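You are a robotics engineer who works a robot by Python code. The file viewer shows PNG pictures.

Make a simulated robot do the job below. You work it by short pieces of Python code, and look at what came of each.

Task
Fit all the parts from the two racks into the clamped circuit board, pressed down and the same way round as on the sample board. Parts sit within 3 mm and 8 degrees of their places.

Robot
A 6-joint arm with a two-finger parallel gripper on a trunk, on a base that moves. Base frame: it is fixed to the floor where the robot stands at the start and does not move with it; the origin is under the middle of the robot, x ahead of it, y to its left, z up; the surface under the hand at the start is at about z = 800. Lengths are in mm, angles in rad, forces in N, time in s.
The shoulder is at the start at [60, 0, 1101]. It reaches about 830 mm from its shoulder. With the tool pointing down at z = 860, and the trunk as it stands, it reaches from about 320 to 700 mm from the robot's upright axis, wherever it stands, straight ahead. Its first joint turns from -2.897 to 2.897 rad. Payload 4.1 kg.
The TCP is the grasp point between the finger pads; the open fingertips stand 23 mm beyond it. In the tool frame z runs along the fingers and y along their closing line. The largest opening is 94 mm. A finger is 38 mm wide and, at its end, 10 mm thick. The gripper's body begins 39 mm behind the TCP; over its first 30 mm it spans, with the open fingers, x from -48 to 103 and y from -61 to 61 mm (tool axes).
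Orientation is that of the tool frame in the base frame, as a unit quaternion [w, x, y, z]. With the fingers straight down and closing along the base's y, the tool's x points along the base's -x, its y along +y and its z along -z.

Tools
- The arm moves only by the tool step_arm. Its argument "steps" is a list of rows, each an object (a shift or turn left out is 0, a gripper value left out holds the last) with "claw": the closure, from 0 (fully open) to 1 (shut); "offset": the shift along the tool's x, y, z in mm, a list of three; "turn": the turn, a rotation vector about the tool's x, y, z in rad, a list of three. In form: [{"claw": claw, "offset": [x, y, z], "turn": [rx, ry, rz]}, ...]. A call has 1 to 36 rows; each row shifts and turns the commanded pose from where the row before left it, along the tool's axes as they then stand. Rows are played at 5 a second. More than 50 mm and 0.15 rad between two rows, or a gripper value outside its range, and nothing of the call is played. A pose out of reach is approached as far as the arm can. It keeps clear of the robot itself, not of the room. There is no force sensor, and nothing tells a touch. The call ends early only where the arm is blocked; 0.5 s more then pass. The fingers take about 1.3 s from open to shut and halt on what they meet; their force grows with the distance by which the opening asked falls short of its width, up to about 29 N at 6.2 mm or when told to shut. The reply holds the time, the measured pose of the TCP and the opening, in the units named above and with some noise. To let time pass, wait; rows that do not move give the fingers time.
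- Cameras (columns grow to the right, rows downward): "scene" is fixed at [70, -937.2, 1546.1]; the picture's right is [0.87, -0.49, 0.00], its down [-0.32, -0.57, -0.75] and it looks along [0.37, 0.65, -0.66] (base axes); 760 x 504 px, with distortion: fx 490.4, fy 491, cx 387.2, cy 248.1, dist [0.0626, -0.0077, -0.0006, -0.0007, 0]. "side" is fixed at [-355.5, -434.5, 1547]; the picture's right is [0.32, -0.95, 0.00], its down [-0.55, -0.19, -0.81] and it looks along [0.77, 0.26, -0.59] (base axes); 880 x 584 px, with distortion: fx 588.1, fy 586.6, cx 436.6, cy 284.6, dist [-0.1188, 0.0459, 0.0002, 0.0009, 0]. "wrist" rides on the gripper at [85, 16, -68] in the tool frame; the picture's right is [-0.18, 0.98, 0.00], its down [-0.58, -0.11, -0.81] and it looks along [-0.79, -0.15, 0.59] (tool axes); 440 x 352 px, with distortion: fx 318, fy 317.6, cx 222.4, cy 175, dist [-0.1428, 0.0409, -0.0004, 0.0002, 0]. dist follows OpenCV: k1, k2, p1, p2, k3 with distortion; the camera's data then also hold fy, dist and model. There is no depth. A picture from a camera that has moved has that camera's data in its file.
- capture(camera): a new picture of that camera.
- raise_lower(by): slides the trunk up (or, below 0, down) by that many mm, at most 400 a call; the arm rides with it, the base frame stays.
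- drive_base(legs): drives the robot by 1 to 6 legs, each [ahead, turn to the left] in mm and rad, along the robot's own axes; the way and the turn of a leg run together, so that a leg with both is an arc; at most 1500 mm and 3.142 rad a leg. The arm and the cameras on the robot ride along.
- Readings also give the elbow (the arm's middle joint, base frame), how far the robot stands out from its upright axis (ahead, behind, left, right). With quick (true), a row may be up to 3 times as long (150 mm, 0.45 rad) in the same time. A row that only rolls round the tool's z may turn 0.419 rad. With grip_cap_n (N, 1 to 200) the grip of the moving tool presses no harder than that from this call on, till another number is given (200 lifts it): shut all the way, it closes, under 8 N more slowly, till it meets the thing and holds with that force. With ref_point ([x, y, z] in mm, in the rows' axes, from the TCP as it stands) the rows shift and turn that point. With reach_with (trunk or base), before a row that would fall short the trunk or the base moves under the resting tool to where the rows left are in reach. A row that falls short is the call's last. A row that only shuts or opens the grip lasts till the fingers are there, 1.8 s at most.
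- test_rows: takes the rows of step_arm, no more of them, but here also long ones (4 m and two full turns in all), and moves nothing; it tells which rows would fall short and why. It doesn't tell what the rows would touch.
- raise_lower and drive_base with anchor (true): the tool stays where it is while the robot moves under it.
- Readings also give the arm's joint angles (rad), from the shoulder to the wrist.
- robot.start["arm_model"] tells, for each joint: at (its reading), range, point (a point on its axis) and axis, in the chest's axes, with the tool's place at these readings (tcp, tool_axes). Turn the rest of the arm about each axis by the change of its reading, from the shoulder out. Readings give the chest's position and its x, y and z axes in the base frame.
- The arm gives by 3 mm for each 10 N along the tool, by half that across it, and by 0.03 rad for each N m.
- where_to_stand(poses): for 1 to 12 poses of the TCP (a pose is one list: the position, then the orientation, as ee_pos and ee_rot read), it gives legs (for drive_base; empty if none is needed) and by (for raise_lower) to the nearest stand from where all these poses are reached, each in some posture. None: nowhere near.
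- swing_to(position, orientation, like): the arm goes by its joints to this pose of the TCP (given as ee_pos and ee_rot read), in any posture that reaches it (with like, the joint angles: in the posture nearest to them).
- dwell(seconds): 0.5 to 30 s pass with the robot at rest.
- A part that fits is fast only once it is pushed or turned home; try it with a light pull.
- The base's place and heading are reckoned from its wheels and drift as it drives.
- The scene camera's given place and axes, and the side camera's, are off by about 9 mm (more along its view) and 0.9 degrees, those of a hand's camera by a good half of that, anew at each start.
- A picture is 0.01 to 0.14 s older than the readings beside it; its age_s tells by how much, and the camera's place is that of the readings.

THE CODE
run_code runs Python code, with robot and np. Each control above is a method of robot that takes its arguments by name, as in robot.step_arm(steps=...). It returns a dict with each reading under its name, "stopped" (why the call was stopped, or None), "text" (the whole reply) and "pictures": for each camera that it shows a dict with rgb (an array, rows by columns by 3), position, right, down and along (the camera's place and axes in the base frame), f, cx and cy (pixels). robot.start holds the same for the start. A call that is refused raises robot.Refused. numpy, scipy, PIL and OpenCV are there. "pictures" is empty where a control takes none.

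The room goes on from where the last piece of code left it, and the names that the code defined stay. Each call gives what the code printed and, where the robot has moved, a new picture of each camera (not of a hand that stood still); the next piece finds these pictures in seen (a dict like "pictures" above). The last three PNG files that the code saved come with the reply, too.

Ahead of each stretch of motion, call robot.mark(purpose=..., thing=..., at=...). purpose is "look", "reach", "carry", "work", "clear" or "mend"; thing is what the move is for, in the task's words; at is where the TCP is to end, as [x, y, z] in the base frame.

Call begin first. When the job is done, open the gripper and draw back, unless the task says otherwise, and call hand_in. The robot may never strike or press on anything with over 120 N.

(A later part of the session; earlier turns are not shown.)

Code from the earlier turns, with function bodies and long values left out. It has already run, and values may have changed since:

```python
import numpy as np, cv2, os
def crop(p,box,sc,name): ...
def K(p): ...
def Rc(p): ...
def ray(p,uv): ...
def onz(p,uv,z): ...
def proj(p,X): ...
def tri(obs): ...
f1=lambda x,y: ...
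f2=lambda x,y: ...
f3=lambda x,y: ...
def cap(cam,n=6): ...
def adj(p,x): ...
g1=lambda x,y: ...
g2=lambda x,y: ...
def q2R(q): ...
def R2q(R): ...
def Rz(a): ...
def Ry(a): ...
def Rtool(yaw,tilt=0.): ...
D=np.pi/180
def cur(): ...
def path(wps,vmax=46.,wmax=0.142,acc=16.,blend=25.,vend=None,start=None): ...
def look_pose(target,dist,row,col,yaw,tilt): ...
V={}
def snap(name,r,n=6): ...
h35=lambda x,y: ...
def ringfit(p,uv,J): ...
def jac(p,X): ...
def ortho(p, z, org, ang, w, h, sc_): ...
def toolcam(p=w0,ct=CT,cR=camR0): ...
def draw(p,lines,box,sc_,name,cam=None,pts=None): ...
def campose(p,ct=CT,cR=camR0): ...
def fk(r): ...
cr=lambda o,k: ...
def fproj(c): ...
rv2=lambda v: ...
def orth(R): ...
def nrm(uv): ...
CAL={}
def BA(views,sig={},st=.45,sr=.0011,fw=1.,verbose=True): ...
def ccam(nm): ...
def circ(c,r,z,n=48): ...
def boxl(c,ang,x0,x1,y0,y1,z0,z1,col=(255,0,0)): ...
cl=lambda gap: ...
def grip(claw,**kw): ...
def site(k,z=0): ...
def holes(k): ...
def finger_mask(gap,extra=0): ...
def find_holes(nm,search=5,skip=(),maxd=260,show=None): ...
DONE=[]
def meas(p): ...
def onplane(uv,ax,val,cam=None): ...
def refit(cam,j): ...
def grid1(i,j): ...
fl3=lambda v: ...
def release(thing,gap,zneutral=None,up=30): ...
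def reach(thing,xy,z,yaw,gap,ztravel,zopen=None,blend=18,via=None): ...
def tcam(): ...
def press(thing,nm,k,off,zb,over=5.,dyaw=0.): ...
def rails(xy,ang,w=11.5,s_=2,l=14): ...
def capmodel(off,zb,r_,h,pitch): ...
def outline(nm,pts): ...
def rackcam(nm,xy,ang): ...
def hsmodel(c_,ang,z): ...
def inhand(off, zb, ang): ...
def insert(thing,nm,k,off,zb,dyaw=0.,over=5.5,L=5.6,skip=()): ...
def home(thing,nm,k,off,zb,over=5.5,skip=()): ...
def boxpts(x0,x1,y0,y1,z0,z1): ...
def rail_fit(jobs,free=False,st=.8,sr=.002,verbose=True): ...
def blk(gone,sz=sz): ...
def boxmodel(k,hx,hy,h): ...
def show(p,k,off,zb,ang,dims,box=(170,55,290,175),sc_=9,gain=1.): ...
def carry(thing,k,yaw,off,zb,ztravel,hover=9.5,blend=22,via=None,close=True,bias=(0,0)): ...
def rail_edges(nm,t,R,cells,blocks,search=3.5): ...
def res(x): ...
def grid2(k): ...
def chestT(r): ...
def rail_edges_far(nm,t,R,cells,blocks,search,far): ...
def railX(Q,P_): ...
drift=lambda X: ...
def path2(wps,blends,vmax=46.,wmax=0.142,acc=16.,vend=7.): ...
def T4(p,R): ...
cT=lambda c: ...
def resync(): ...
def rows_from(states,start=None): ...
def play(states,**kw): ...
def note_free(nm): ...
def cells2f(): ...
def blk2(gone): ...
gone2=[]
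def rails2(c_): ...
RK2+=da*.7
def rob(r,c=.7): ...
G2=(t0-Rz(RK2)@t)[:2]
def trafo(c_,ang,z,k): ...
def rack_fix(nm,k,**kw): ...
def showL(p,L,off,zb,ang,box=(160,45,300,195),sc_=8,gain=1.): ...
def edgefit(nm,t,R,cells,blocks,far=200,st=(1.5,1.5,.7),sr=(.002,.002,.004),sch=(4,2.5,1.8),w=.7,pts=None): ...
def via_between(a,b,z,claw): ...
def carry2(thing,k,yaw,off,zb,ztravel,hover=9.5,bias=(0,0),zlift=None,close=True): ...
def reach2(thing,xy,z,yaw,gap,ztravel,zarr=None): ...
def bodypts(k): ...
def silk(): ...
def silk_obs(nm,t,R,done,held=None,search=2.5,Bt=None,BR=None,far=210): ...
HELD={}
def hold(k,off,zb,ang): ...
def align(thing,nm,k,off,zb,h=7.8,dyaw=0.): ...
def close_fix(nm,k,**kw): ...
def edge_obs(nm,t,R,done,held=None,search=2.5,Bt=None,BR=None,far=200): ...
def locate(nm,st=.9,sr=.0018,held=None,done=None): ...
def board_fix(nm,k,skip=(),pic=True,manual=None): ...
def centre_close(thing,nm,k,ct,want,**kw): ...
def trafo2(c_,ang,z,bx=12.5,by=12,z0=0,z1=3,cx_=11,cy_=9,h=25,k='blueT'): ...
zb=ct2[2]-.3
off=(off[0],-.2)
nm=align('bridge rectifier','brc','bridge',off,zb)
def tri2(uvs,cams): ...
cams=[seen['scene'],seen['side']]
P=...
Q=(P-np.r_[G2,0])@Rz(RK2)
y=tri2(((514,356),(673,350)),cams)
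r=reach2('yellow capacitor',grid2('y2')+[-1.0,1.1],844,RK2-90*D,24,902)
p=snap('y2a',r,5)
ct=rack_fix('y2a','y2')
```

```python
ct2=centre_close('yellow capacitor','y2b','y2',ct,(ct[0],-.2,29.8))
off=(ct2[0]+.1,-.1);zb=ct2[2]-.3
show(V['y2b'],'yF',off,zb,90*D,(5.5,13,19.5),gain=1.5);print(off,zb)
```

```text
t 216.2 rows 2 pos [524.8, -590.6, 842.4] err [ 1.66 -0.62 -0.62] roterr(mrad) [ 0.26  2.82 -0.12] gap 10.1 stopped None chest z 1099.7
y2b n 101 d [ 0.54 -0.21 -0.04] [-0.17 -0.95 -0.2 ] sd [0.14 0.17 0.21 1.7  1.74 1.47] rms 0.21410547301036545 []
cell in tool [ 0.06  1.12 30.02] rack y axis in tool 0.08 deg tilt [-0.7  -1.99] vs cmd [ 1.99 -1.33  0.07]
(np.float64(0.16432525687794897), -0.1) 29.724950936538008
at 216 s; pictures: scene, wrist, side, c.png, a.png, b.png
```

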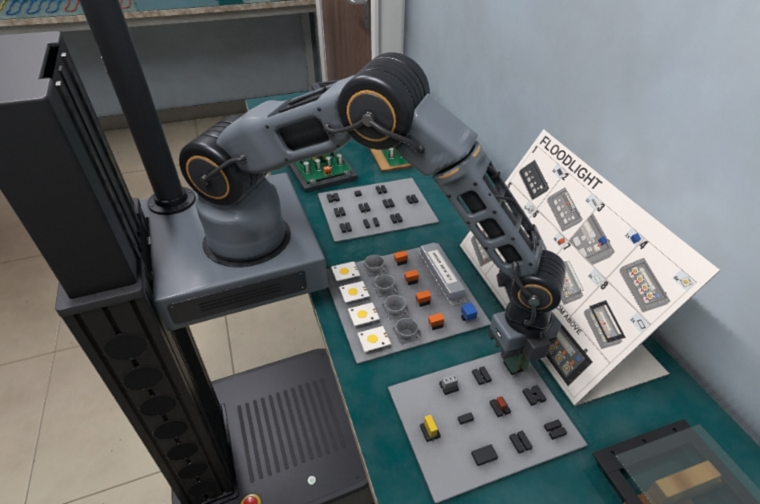

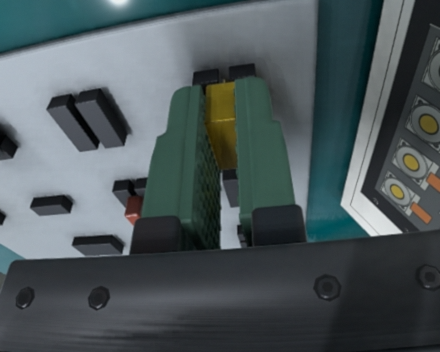

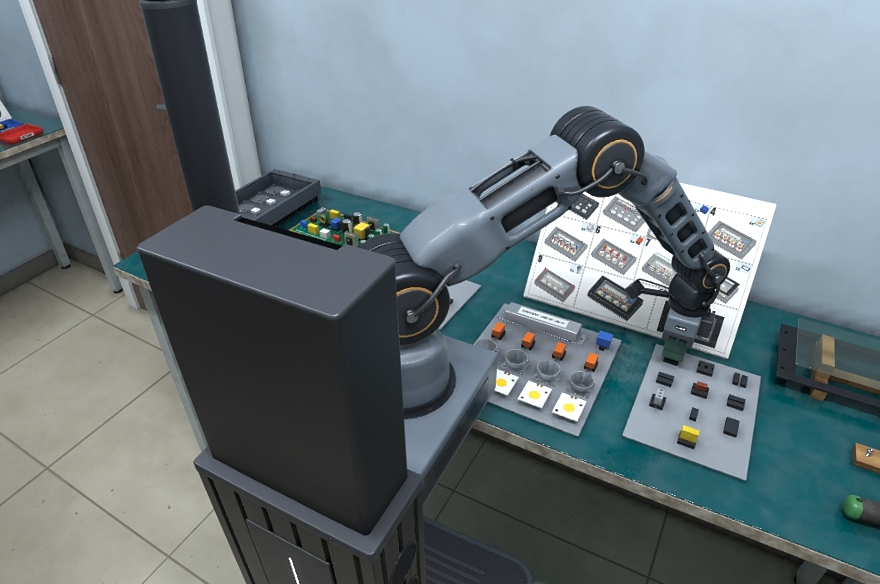

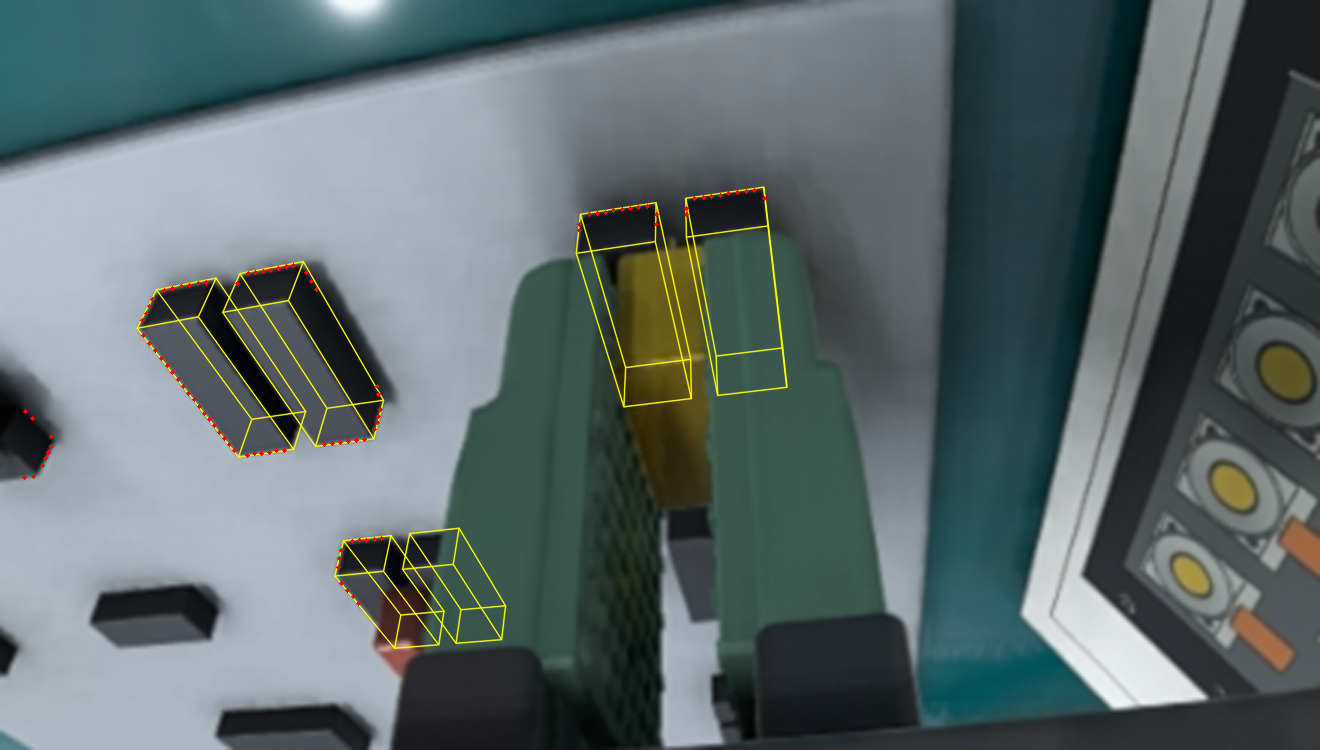

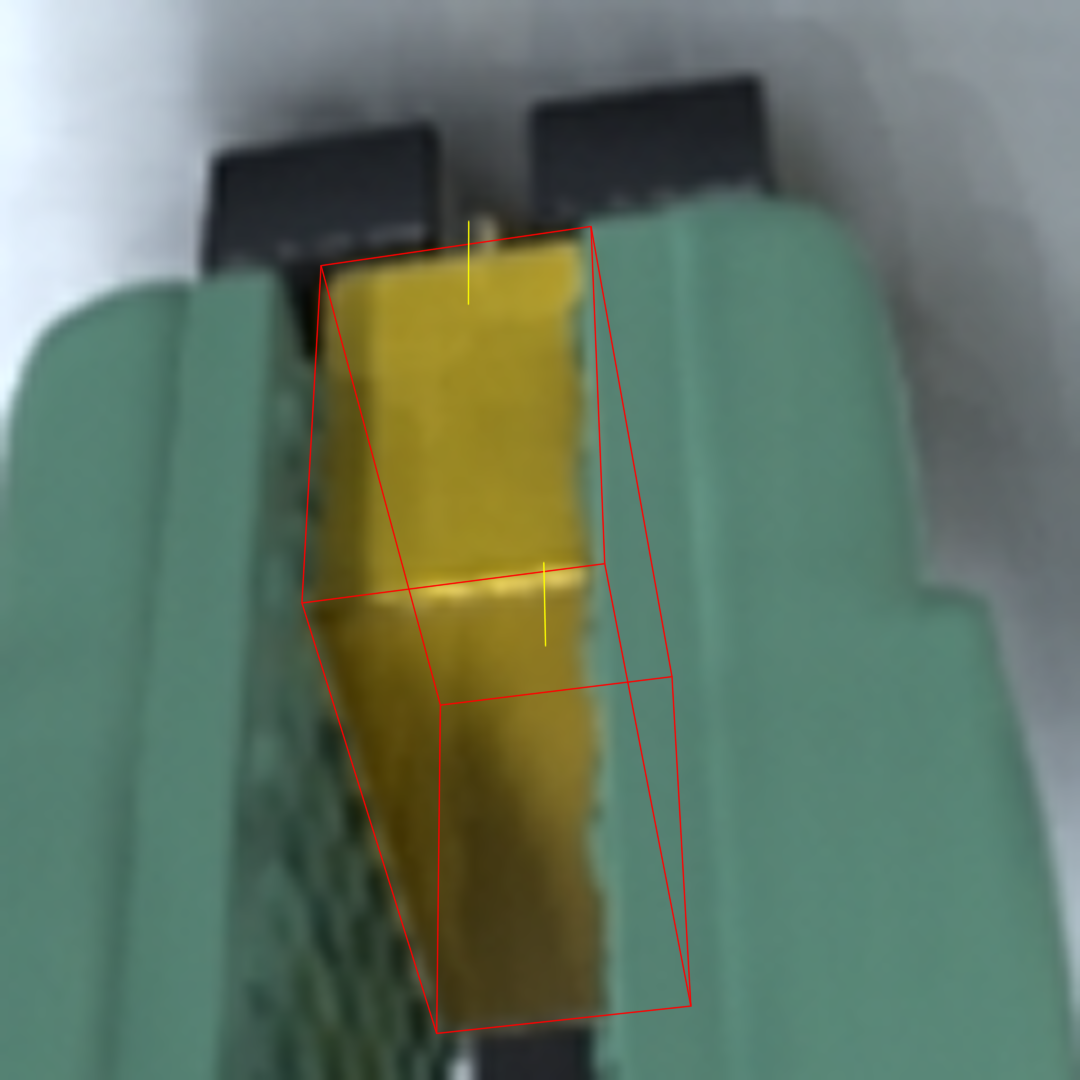

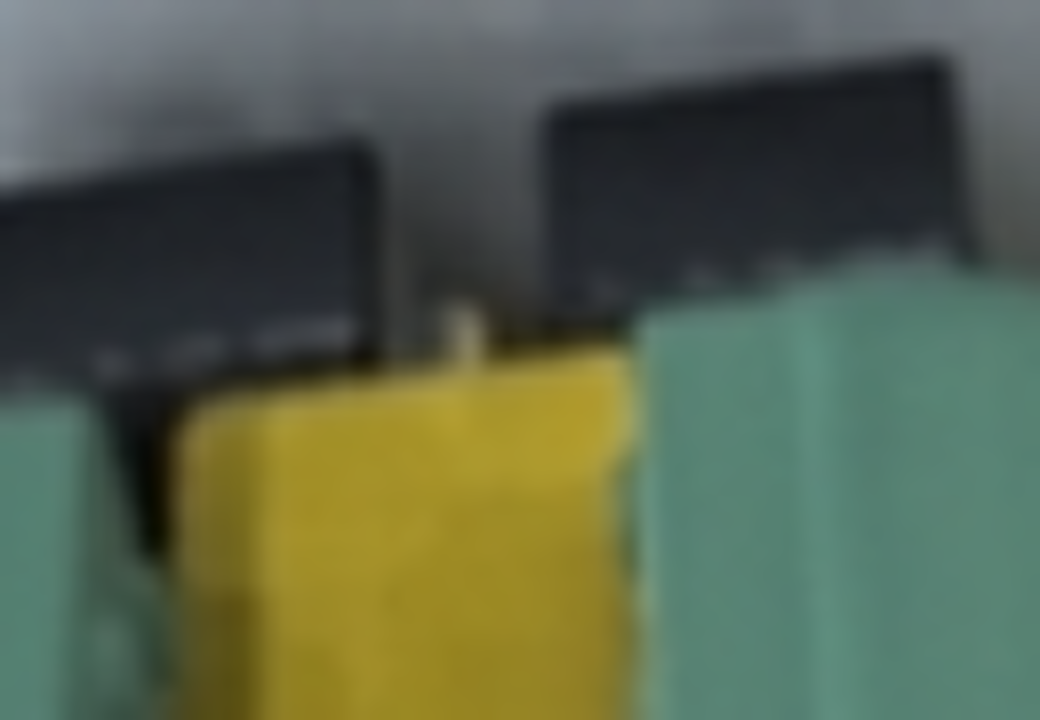

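```python
r=carry2('yellow capacitor','yF',CAL['Ba']-90*D,off,zb,903,hover=9.5,close=False,bias=(.2,1.3))
p=snap('y2c',r,5);note_free('y2c');hold('yF',off,zb,90*D)
sv=board_fix('y2c','yF');print('offset',sv[:2]-off,'height',sv[2]-zb)
show(p,'yF',off,zb,90*D,(5.5,13,19.5),gain=1.3)
```

```text
t 221.7 rows 25 pos [545.9, 289.9, 861.1] err [-2.38 -1.43 -2.46] roterr(mrad) [-2.83  0.1   4.85] gap 10.0 stopped None chest z 1099.7
y2c holes 5 of 5 shift px [-2.74 -0.52] ['fuse0', 'fuse1', 'yF1', 'yN0', 'yN1']
y2c located [547.57 290.05 862.02] d [ 1.04 -0.24  0.61] [-1.18 -2.05 -0.92] holes rms 0.06 lines n 137 rms 0.13 sd [0.04 0.06 0.09] vs cmd [-0.71 -1.28 -1.55]
site in tool [ 0.34  0.32 37.68] board y axis angle in tool 0.17 deg tilt mrad [-3.97  2.35]
offset [0.18 0.42] height 7.951994548557451
at 222 s; pictures: scene, wrist, side, c.png, a.png, b.png
```

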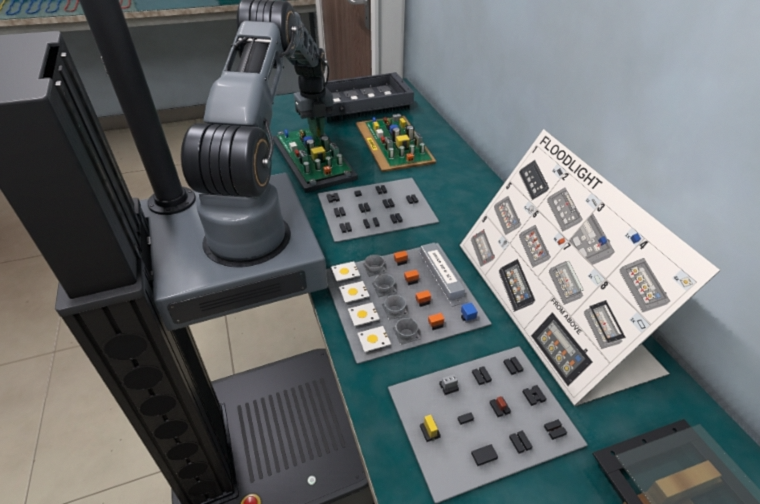

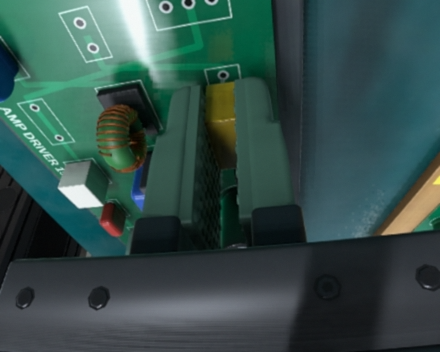

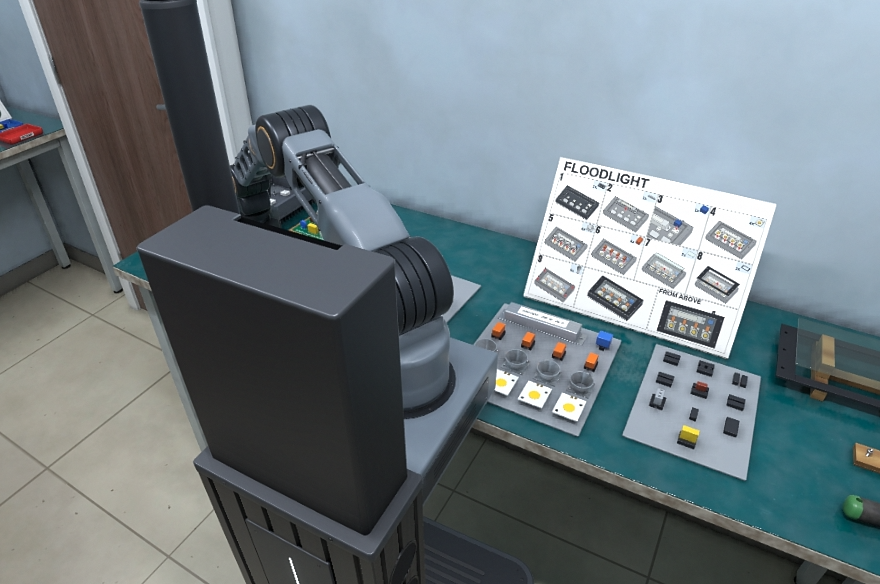

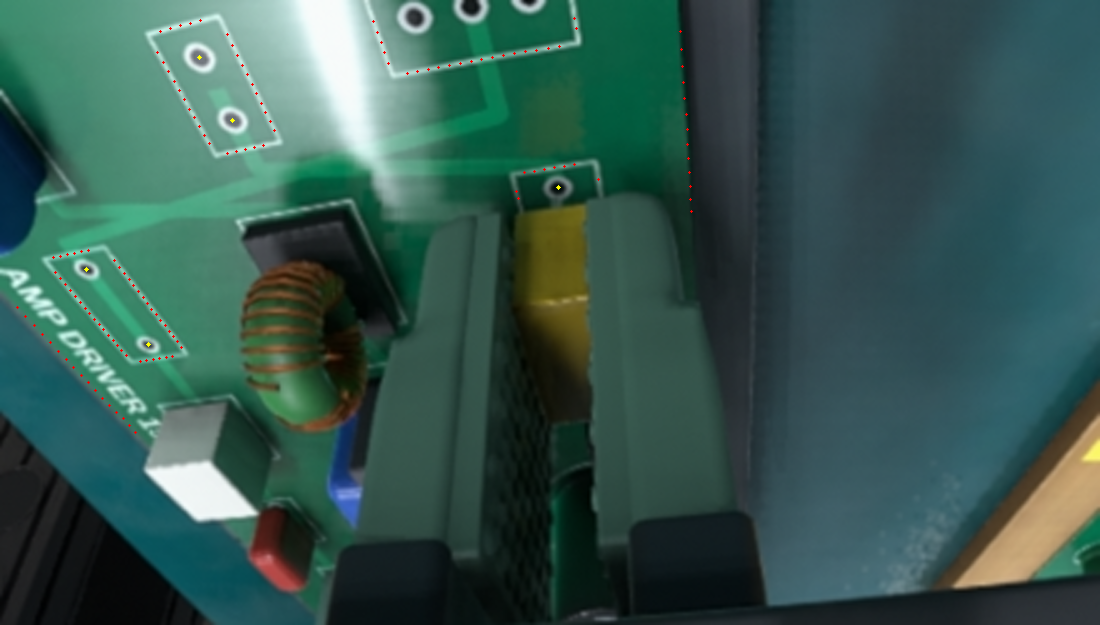

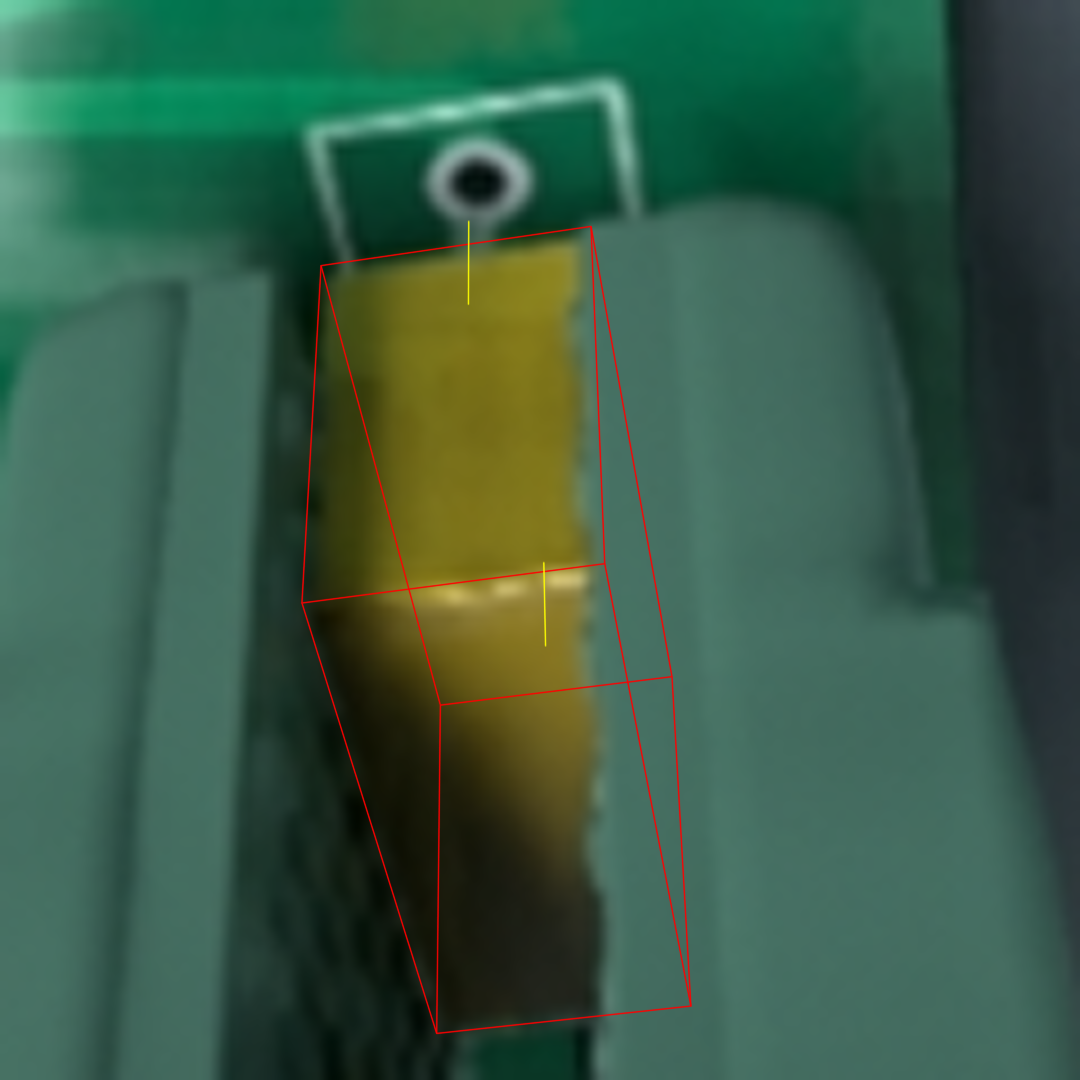

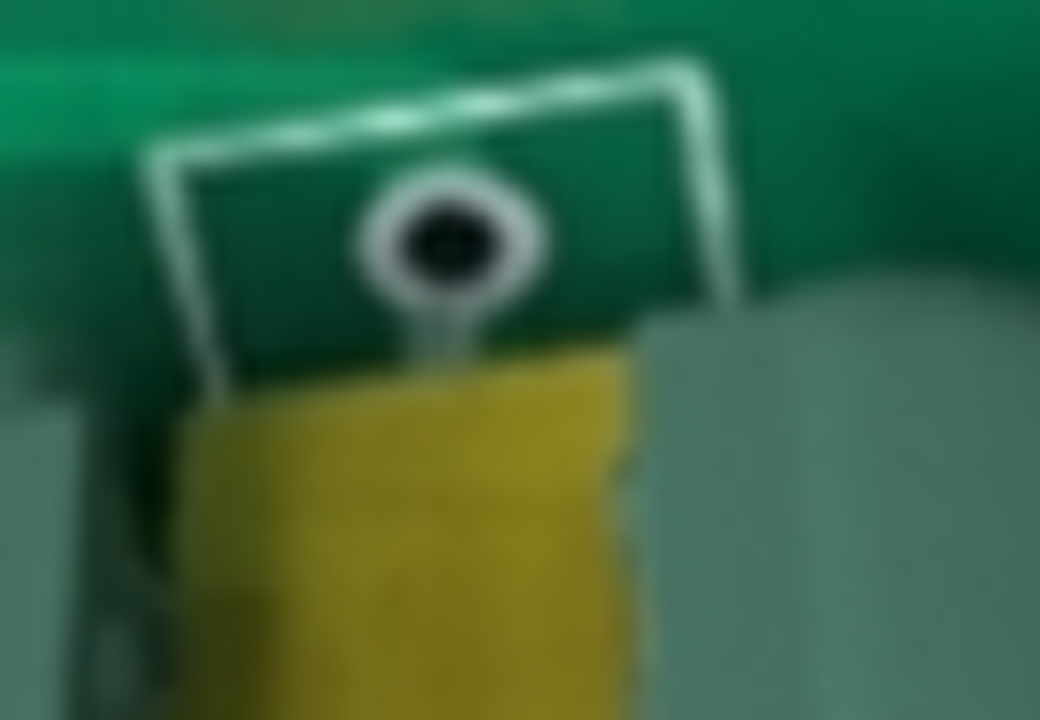

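```python
off=(off[0],.05)
p,sv=insert('yellow capacitor','y2c','yF',off,zb,over=6)
show(p,'yF',off,zb,90*D,(5.5,13,19.5),gain=1.3)
```

```text
correction [ 0.3   0.12 -7.95]
t 222.5 rows 3 pos [546.6, 292.3, 858.5] err [-1.98  0.85  0.49] roterr(mrad) [-2.83  0.1   2.02] gap 10.0 stopped None chest z 1099.8
y2c1 holes 6 of 6 shift px [-3.1  -1.89] ['fuse0', 'fuse1', 'gray0', 'gray1', 'yN0', 'yN1']
y2c1 located [547.95 291.06 859.44] d [ 0.87 -0.81  0.48] [ 0.69 -1.66 -0.1 ] holes rms 0.04 lines n 137 rms 0.13 sd [0.04 0.06 0.1 ] vs cmd [-0.63 -0.39  1.43]
site in tool [-0.74  0.04 35.1 ] board y axis angle in tool 0.14 deg tilt mrad [-2.97  1.86]
height over seat 5.38 offset [-0.9  -0.01]
NOT ENTERED
at 223 s; pictures: scene, wrist, side, c.png, a.png, b.png
```

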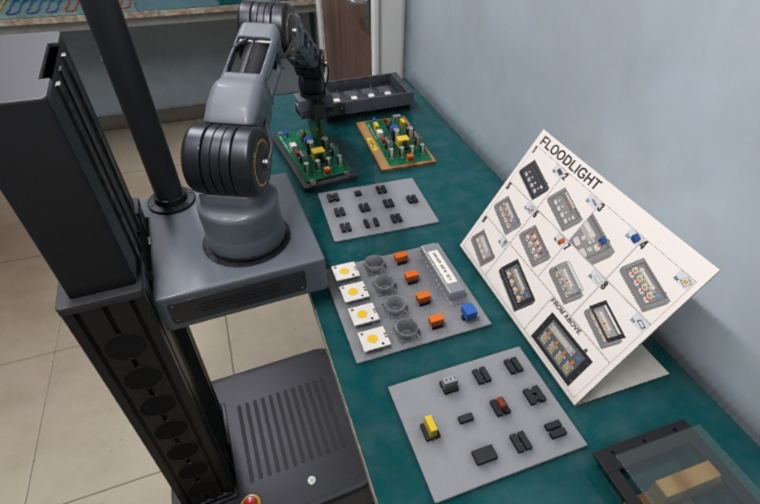

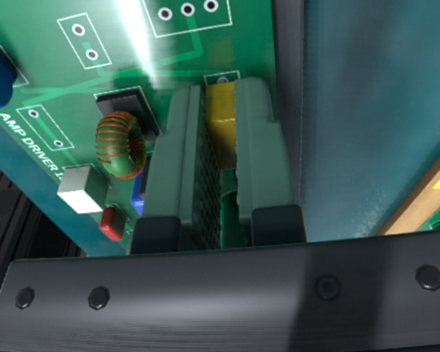

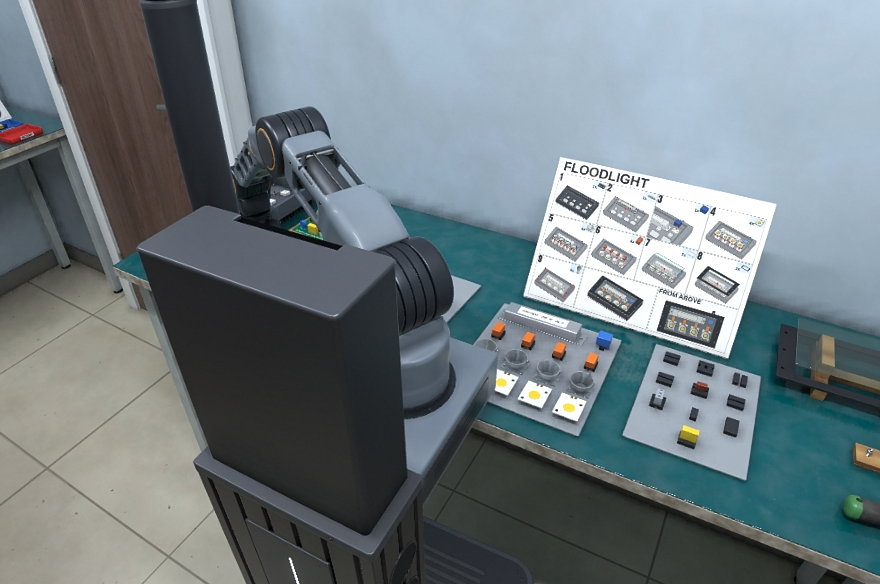

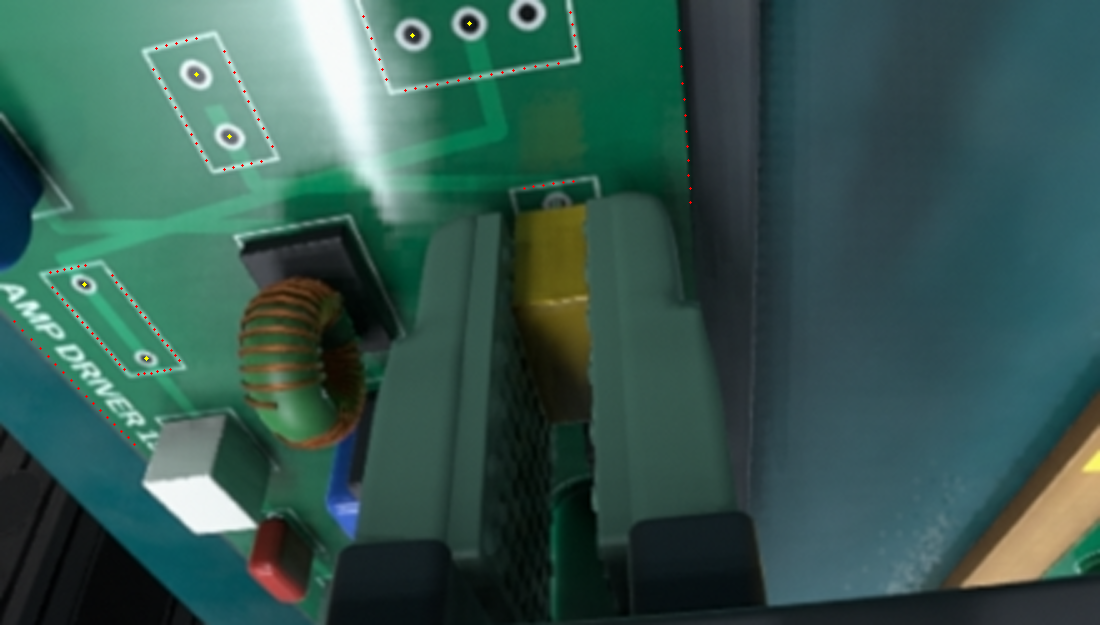

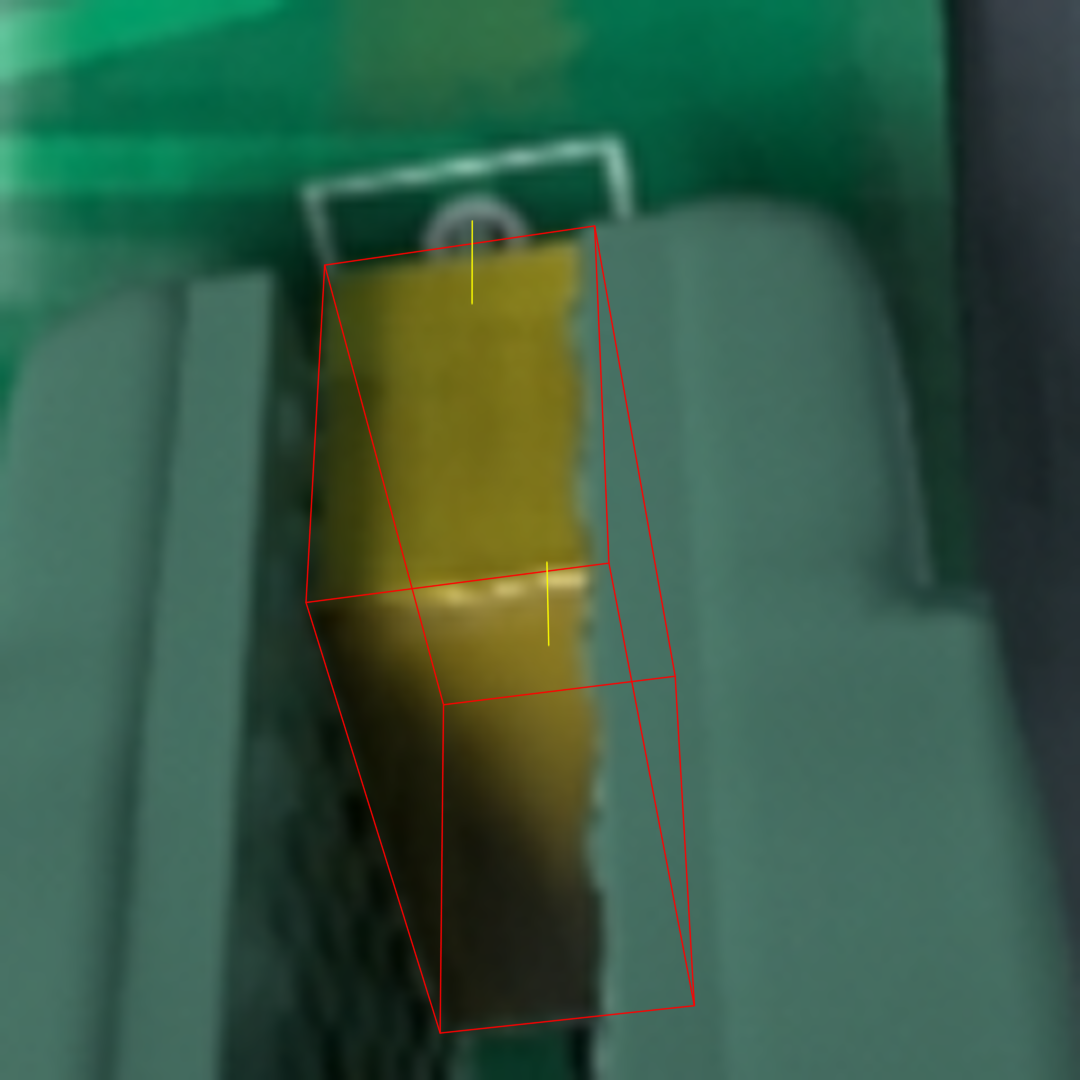

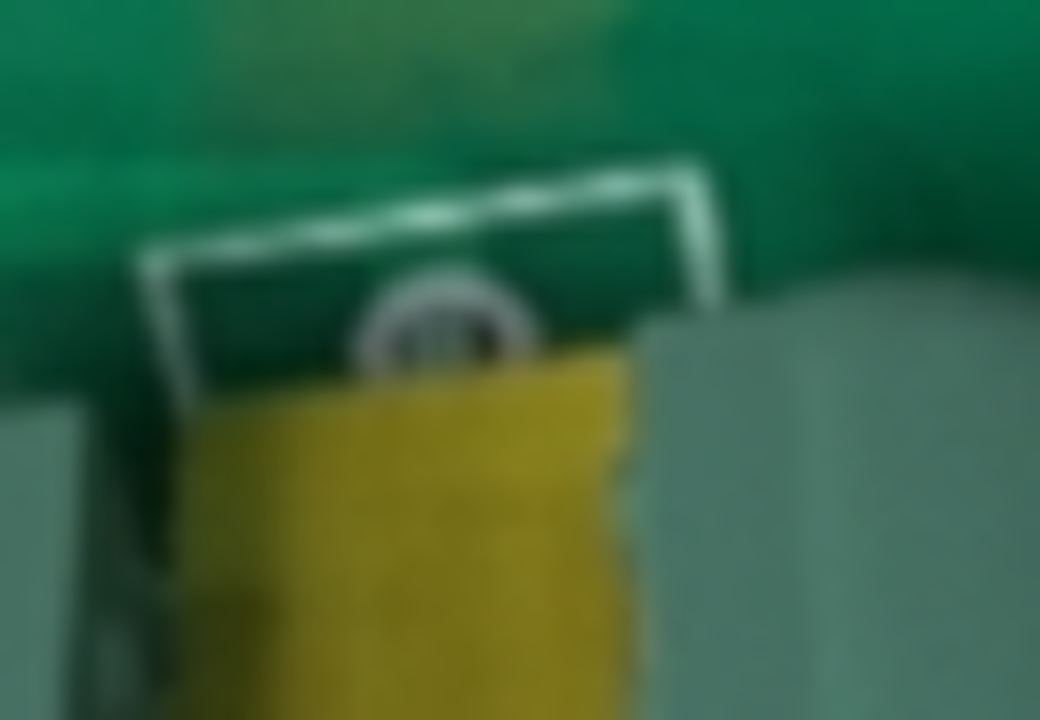

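```python
def slide_in(thing,nm,k,off,zb,gain=1.,L=5.6):
    t,R=CAL['pose'][nm];d=site(k)-(t+R@np.array([off[0],off[1],zb]));c=cur()
    robot.mark(purpose='mend',thing=thing,at=fl3(t+d));print('slide',d)
    a=c.copy();a[2]=CAL['neutral']+L-.7;m=a.copy();m[:2]+=gain*d[:2];b=m.copy();b[2]=CAL['neutral']+L-3.2
    r=play([a,m,m,b]);p=snap(nm+'s',r,3);sv=board_fix(nm+'s',k,skip=[k])
    print('height over seat %.2f'%(sv[2]-zb),'offset',sv[:2]-off);return p,sv
p,sv=slide_in('yellow capacitor','y2c1','yF',off,zb)
if sv[2]-zb<4.6:
    robot.mark(purpose='work',thing='yellow capacitor',at=fl3(site('yF')+[0,0,zb]))
    p,sv=home('yellow capacitor','y2c','yF',off,zb,6)
show(p,'yF',off,zb,90*D,(5.5,13,19.5),gain=1.3)
```

```text
slide [-0.06 -0.92 -5.37]
t 223.8 rows 4 pos [547.6, 291.1, 858.5] err [-0.91  0.57  0.49] roterr(mrad) [-1.36  1.47  2.02] gap 10.0 stopped None chest z 1099.8
y2c1s holes 6 of 6 shift px [-1.54 -2.58] ['fuse0', 'fuse1', 'gray0', 'gray1', 'yN0', 'yN1']
y2c1s located [547.99 290.38 858.92] d [ 0.23 -0.84  0.55] [ 0.41 -1.64 -0.12] holes rms 0.05 lines n 135 rms 0.13 sd [0.04 0.06 0.11] vs cmd [-0.52 -0.16  0.9 ]
site in tool [-0.15  0.01 34.58] board y axis angle in tool 0.13 deg tilt mrad [-0.33  0.2 ]
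height over seat 4.85 offset [-0.32 -0.04]
at 224 s; pictures: scene, wrist, side, c.png, a.png, b.png
```

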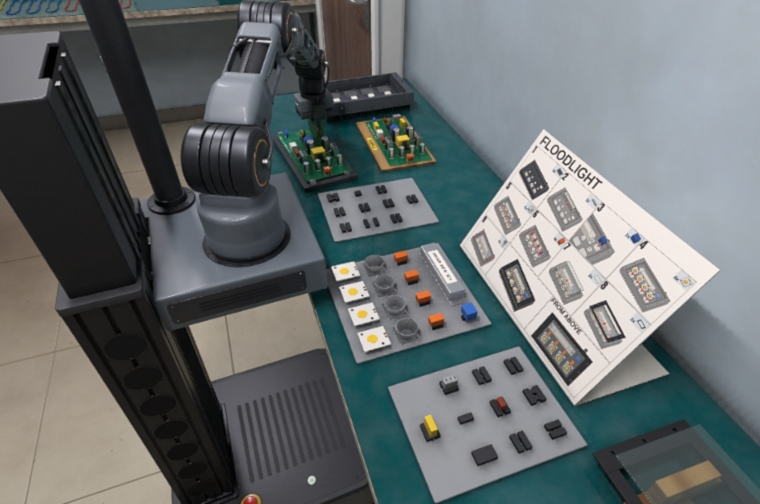

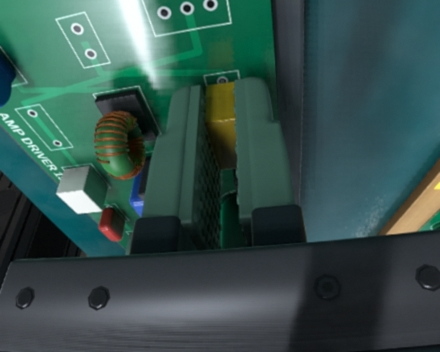

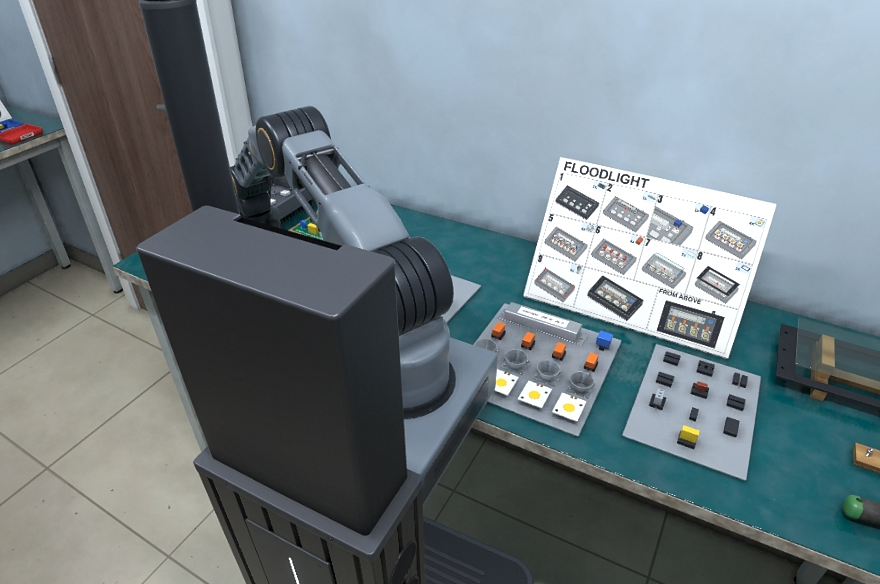

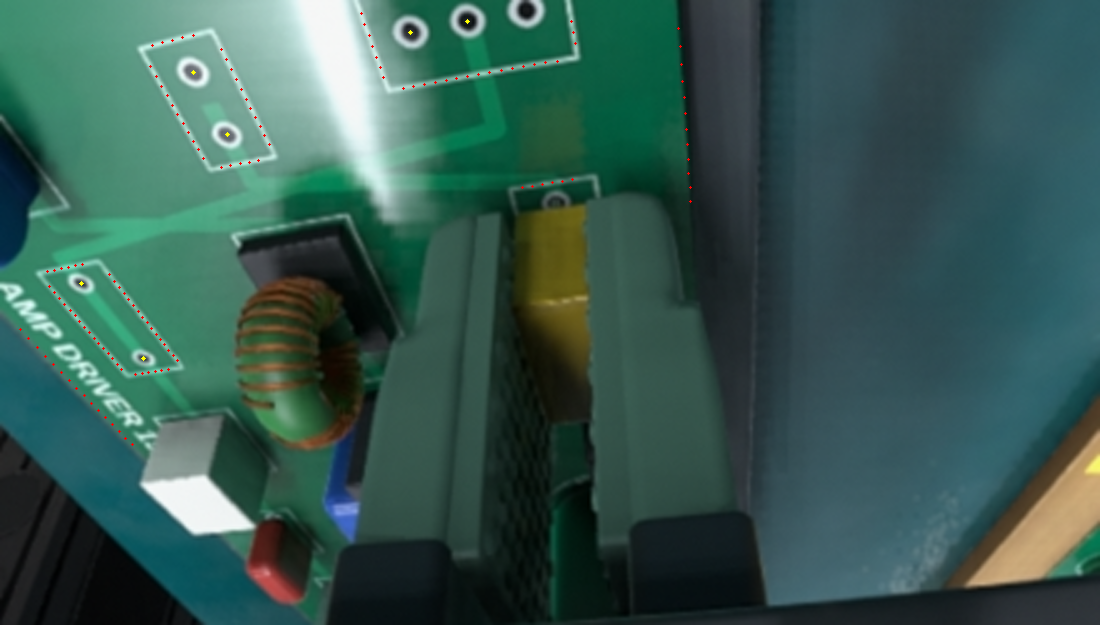

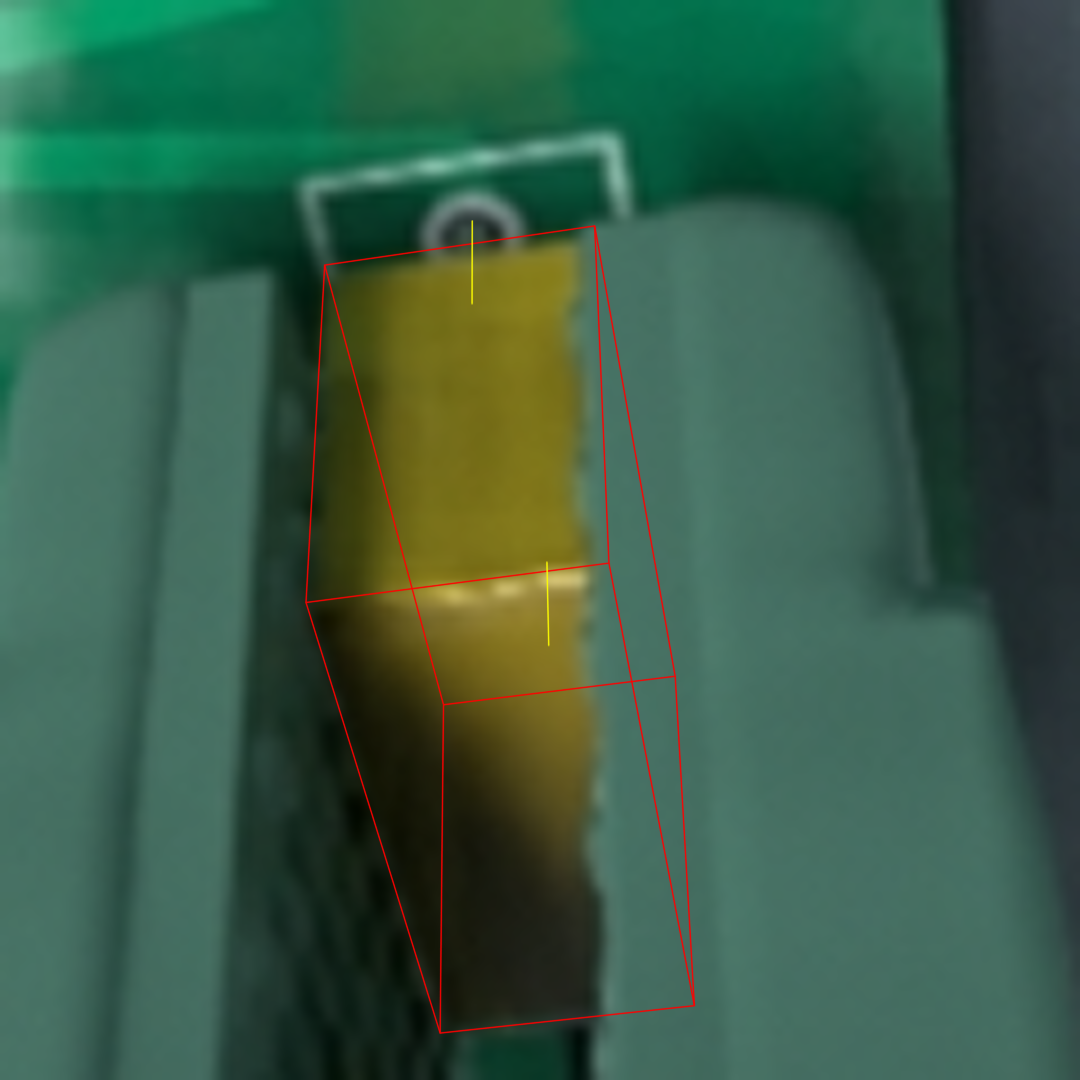

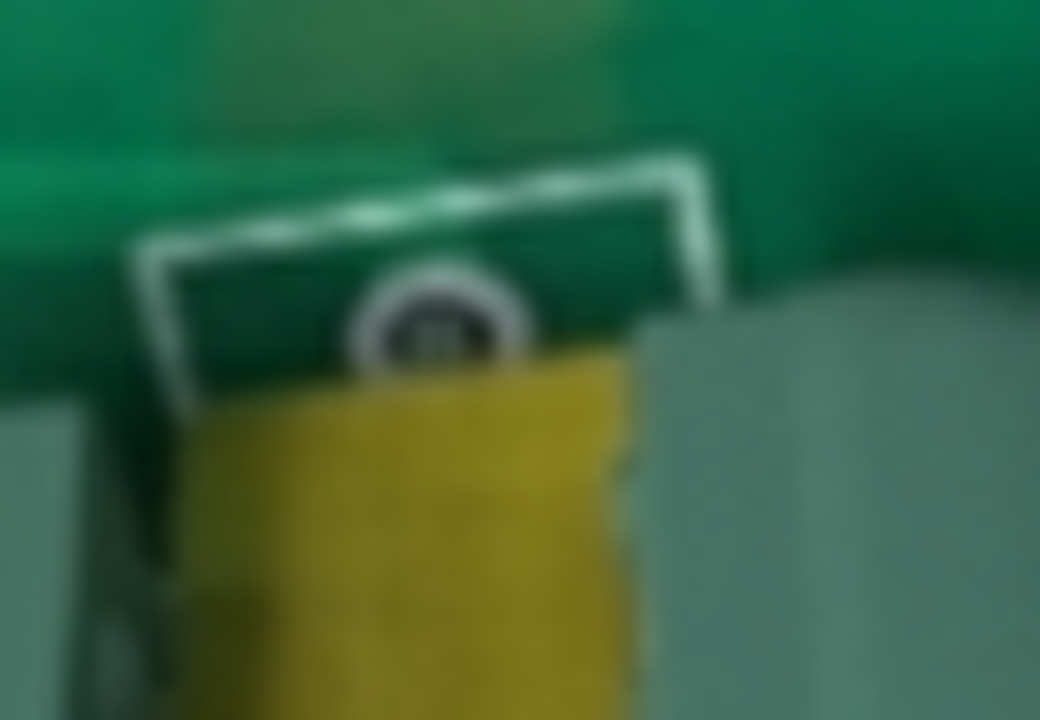

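```python
robot.mark(purpose='work',thing='yellow capacitor',at=fl3(site('yF')+[0,0,zb]))
p,sv=home('yellow capacitor','y2c','yF',off,zb,6)
show(p,'yF',off,zb,90*D,(5.5,13,19.5),gain=1.3)
```

```text
t 224.5 rows 2 pos [546.8, 291.6, 853.8] err [-1.71  1.07  4.19] roterr(mrad) [1.57 4.19 4.85] gap 10.0 stopped None chest z 1100.0
y2c2 holes 7 of 7 shift px [-3.02 -0.49] ['fuse0', 'fuse1', 'gray0', 'gray1', 'gray2', 'yN0', 'yN1']
y2c2 located [548.05 289.92 854.07] d [ 0.61 -0.65 -0.12] [ 0.24 -2.35 -2.02] holes rms 0.04 lines n 131 rms 0.13 sd [0.03 0.06 0.1 ] vs cmd [-0.46 -0.62  4.46]
site in tool [ 0.21 -0.05 29.73] board y axis angle in tool 0.11 deg tilt mrad [ 2.68 -0.87]
height over seat 0.01 offset [ 0.04 -0.1 ]
at 224 s; pictures: scene, wrist, side, c.png, a.png, b.png
```

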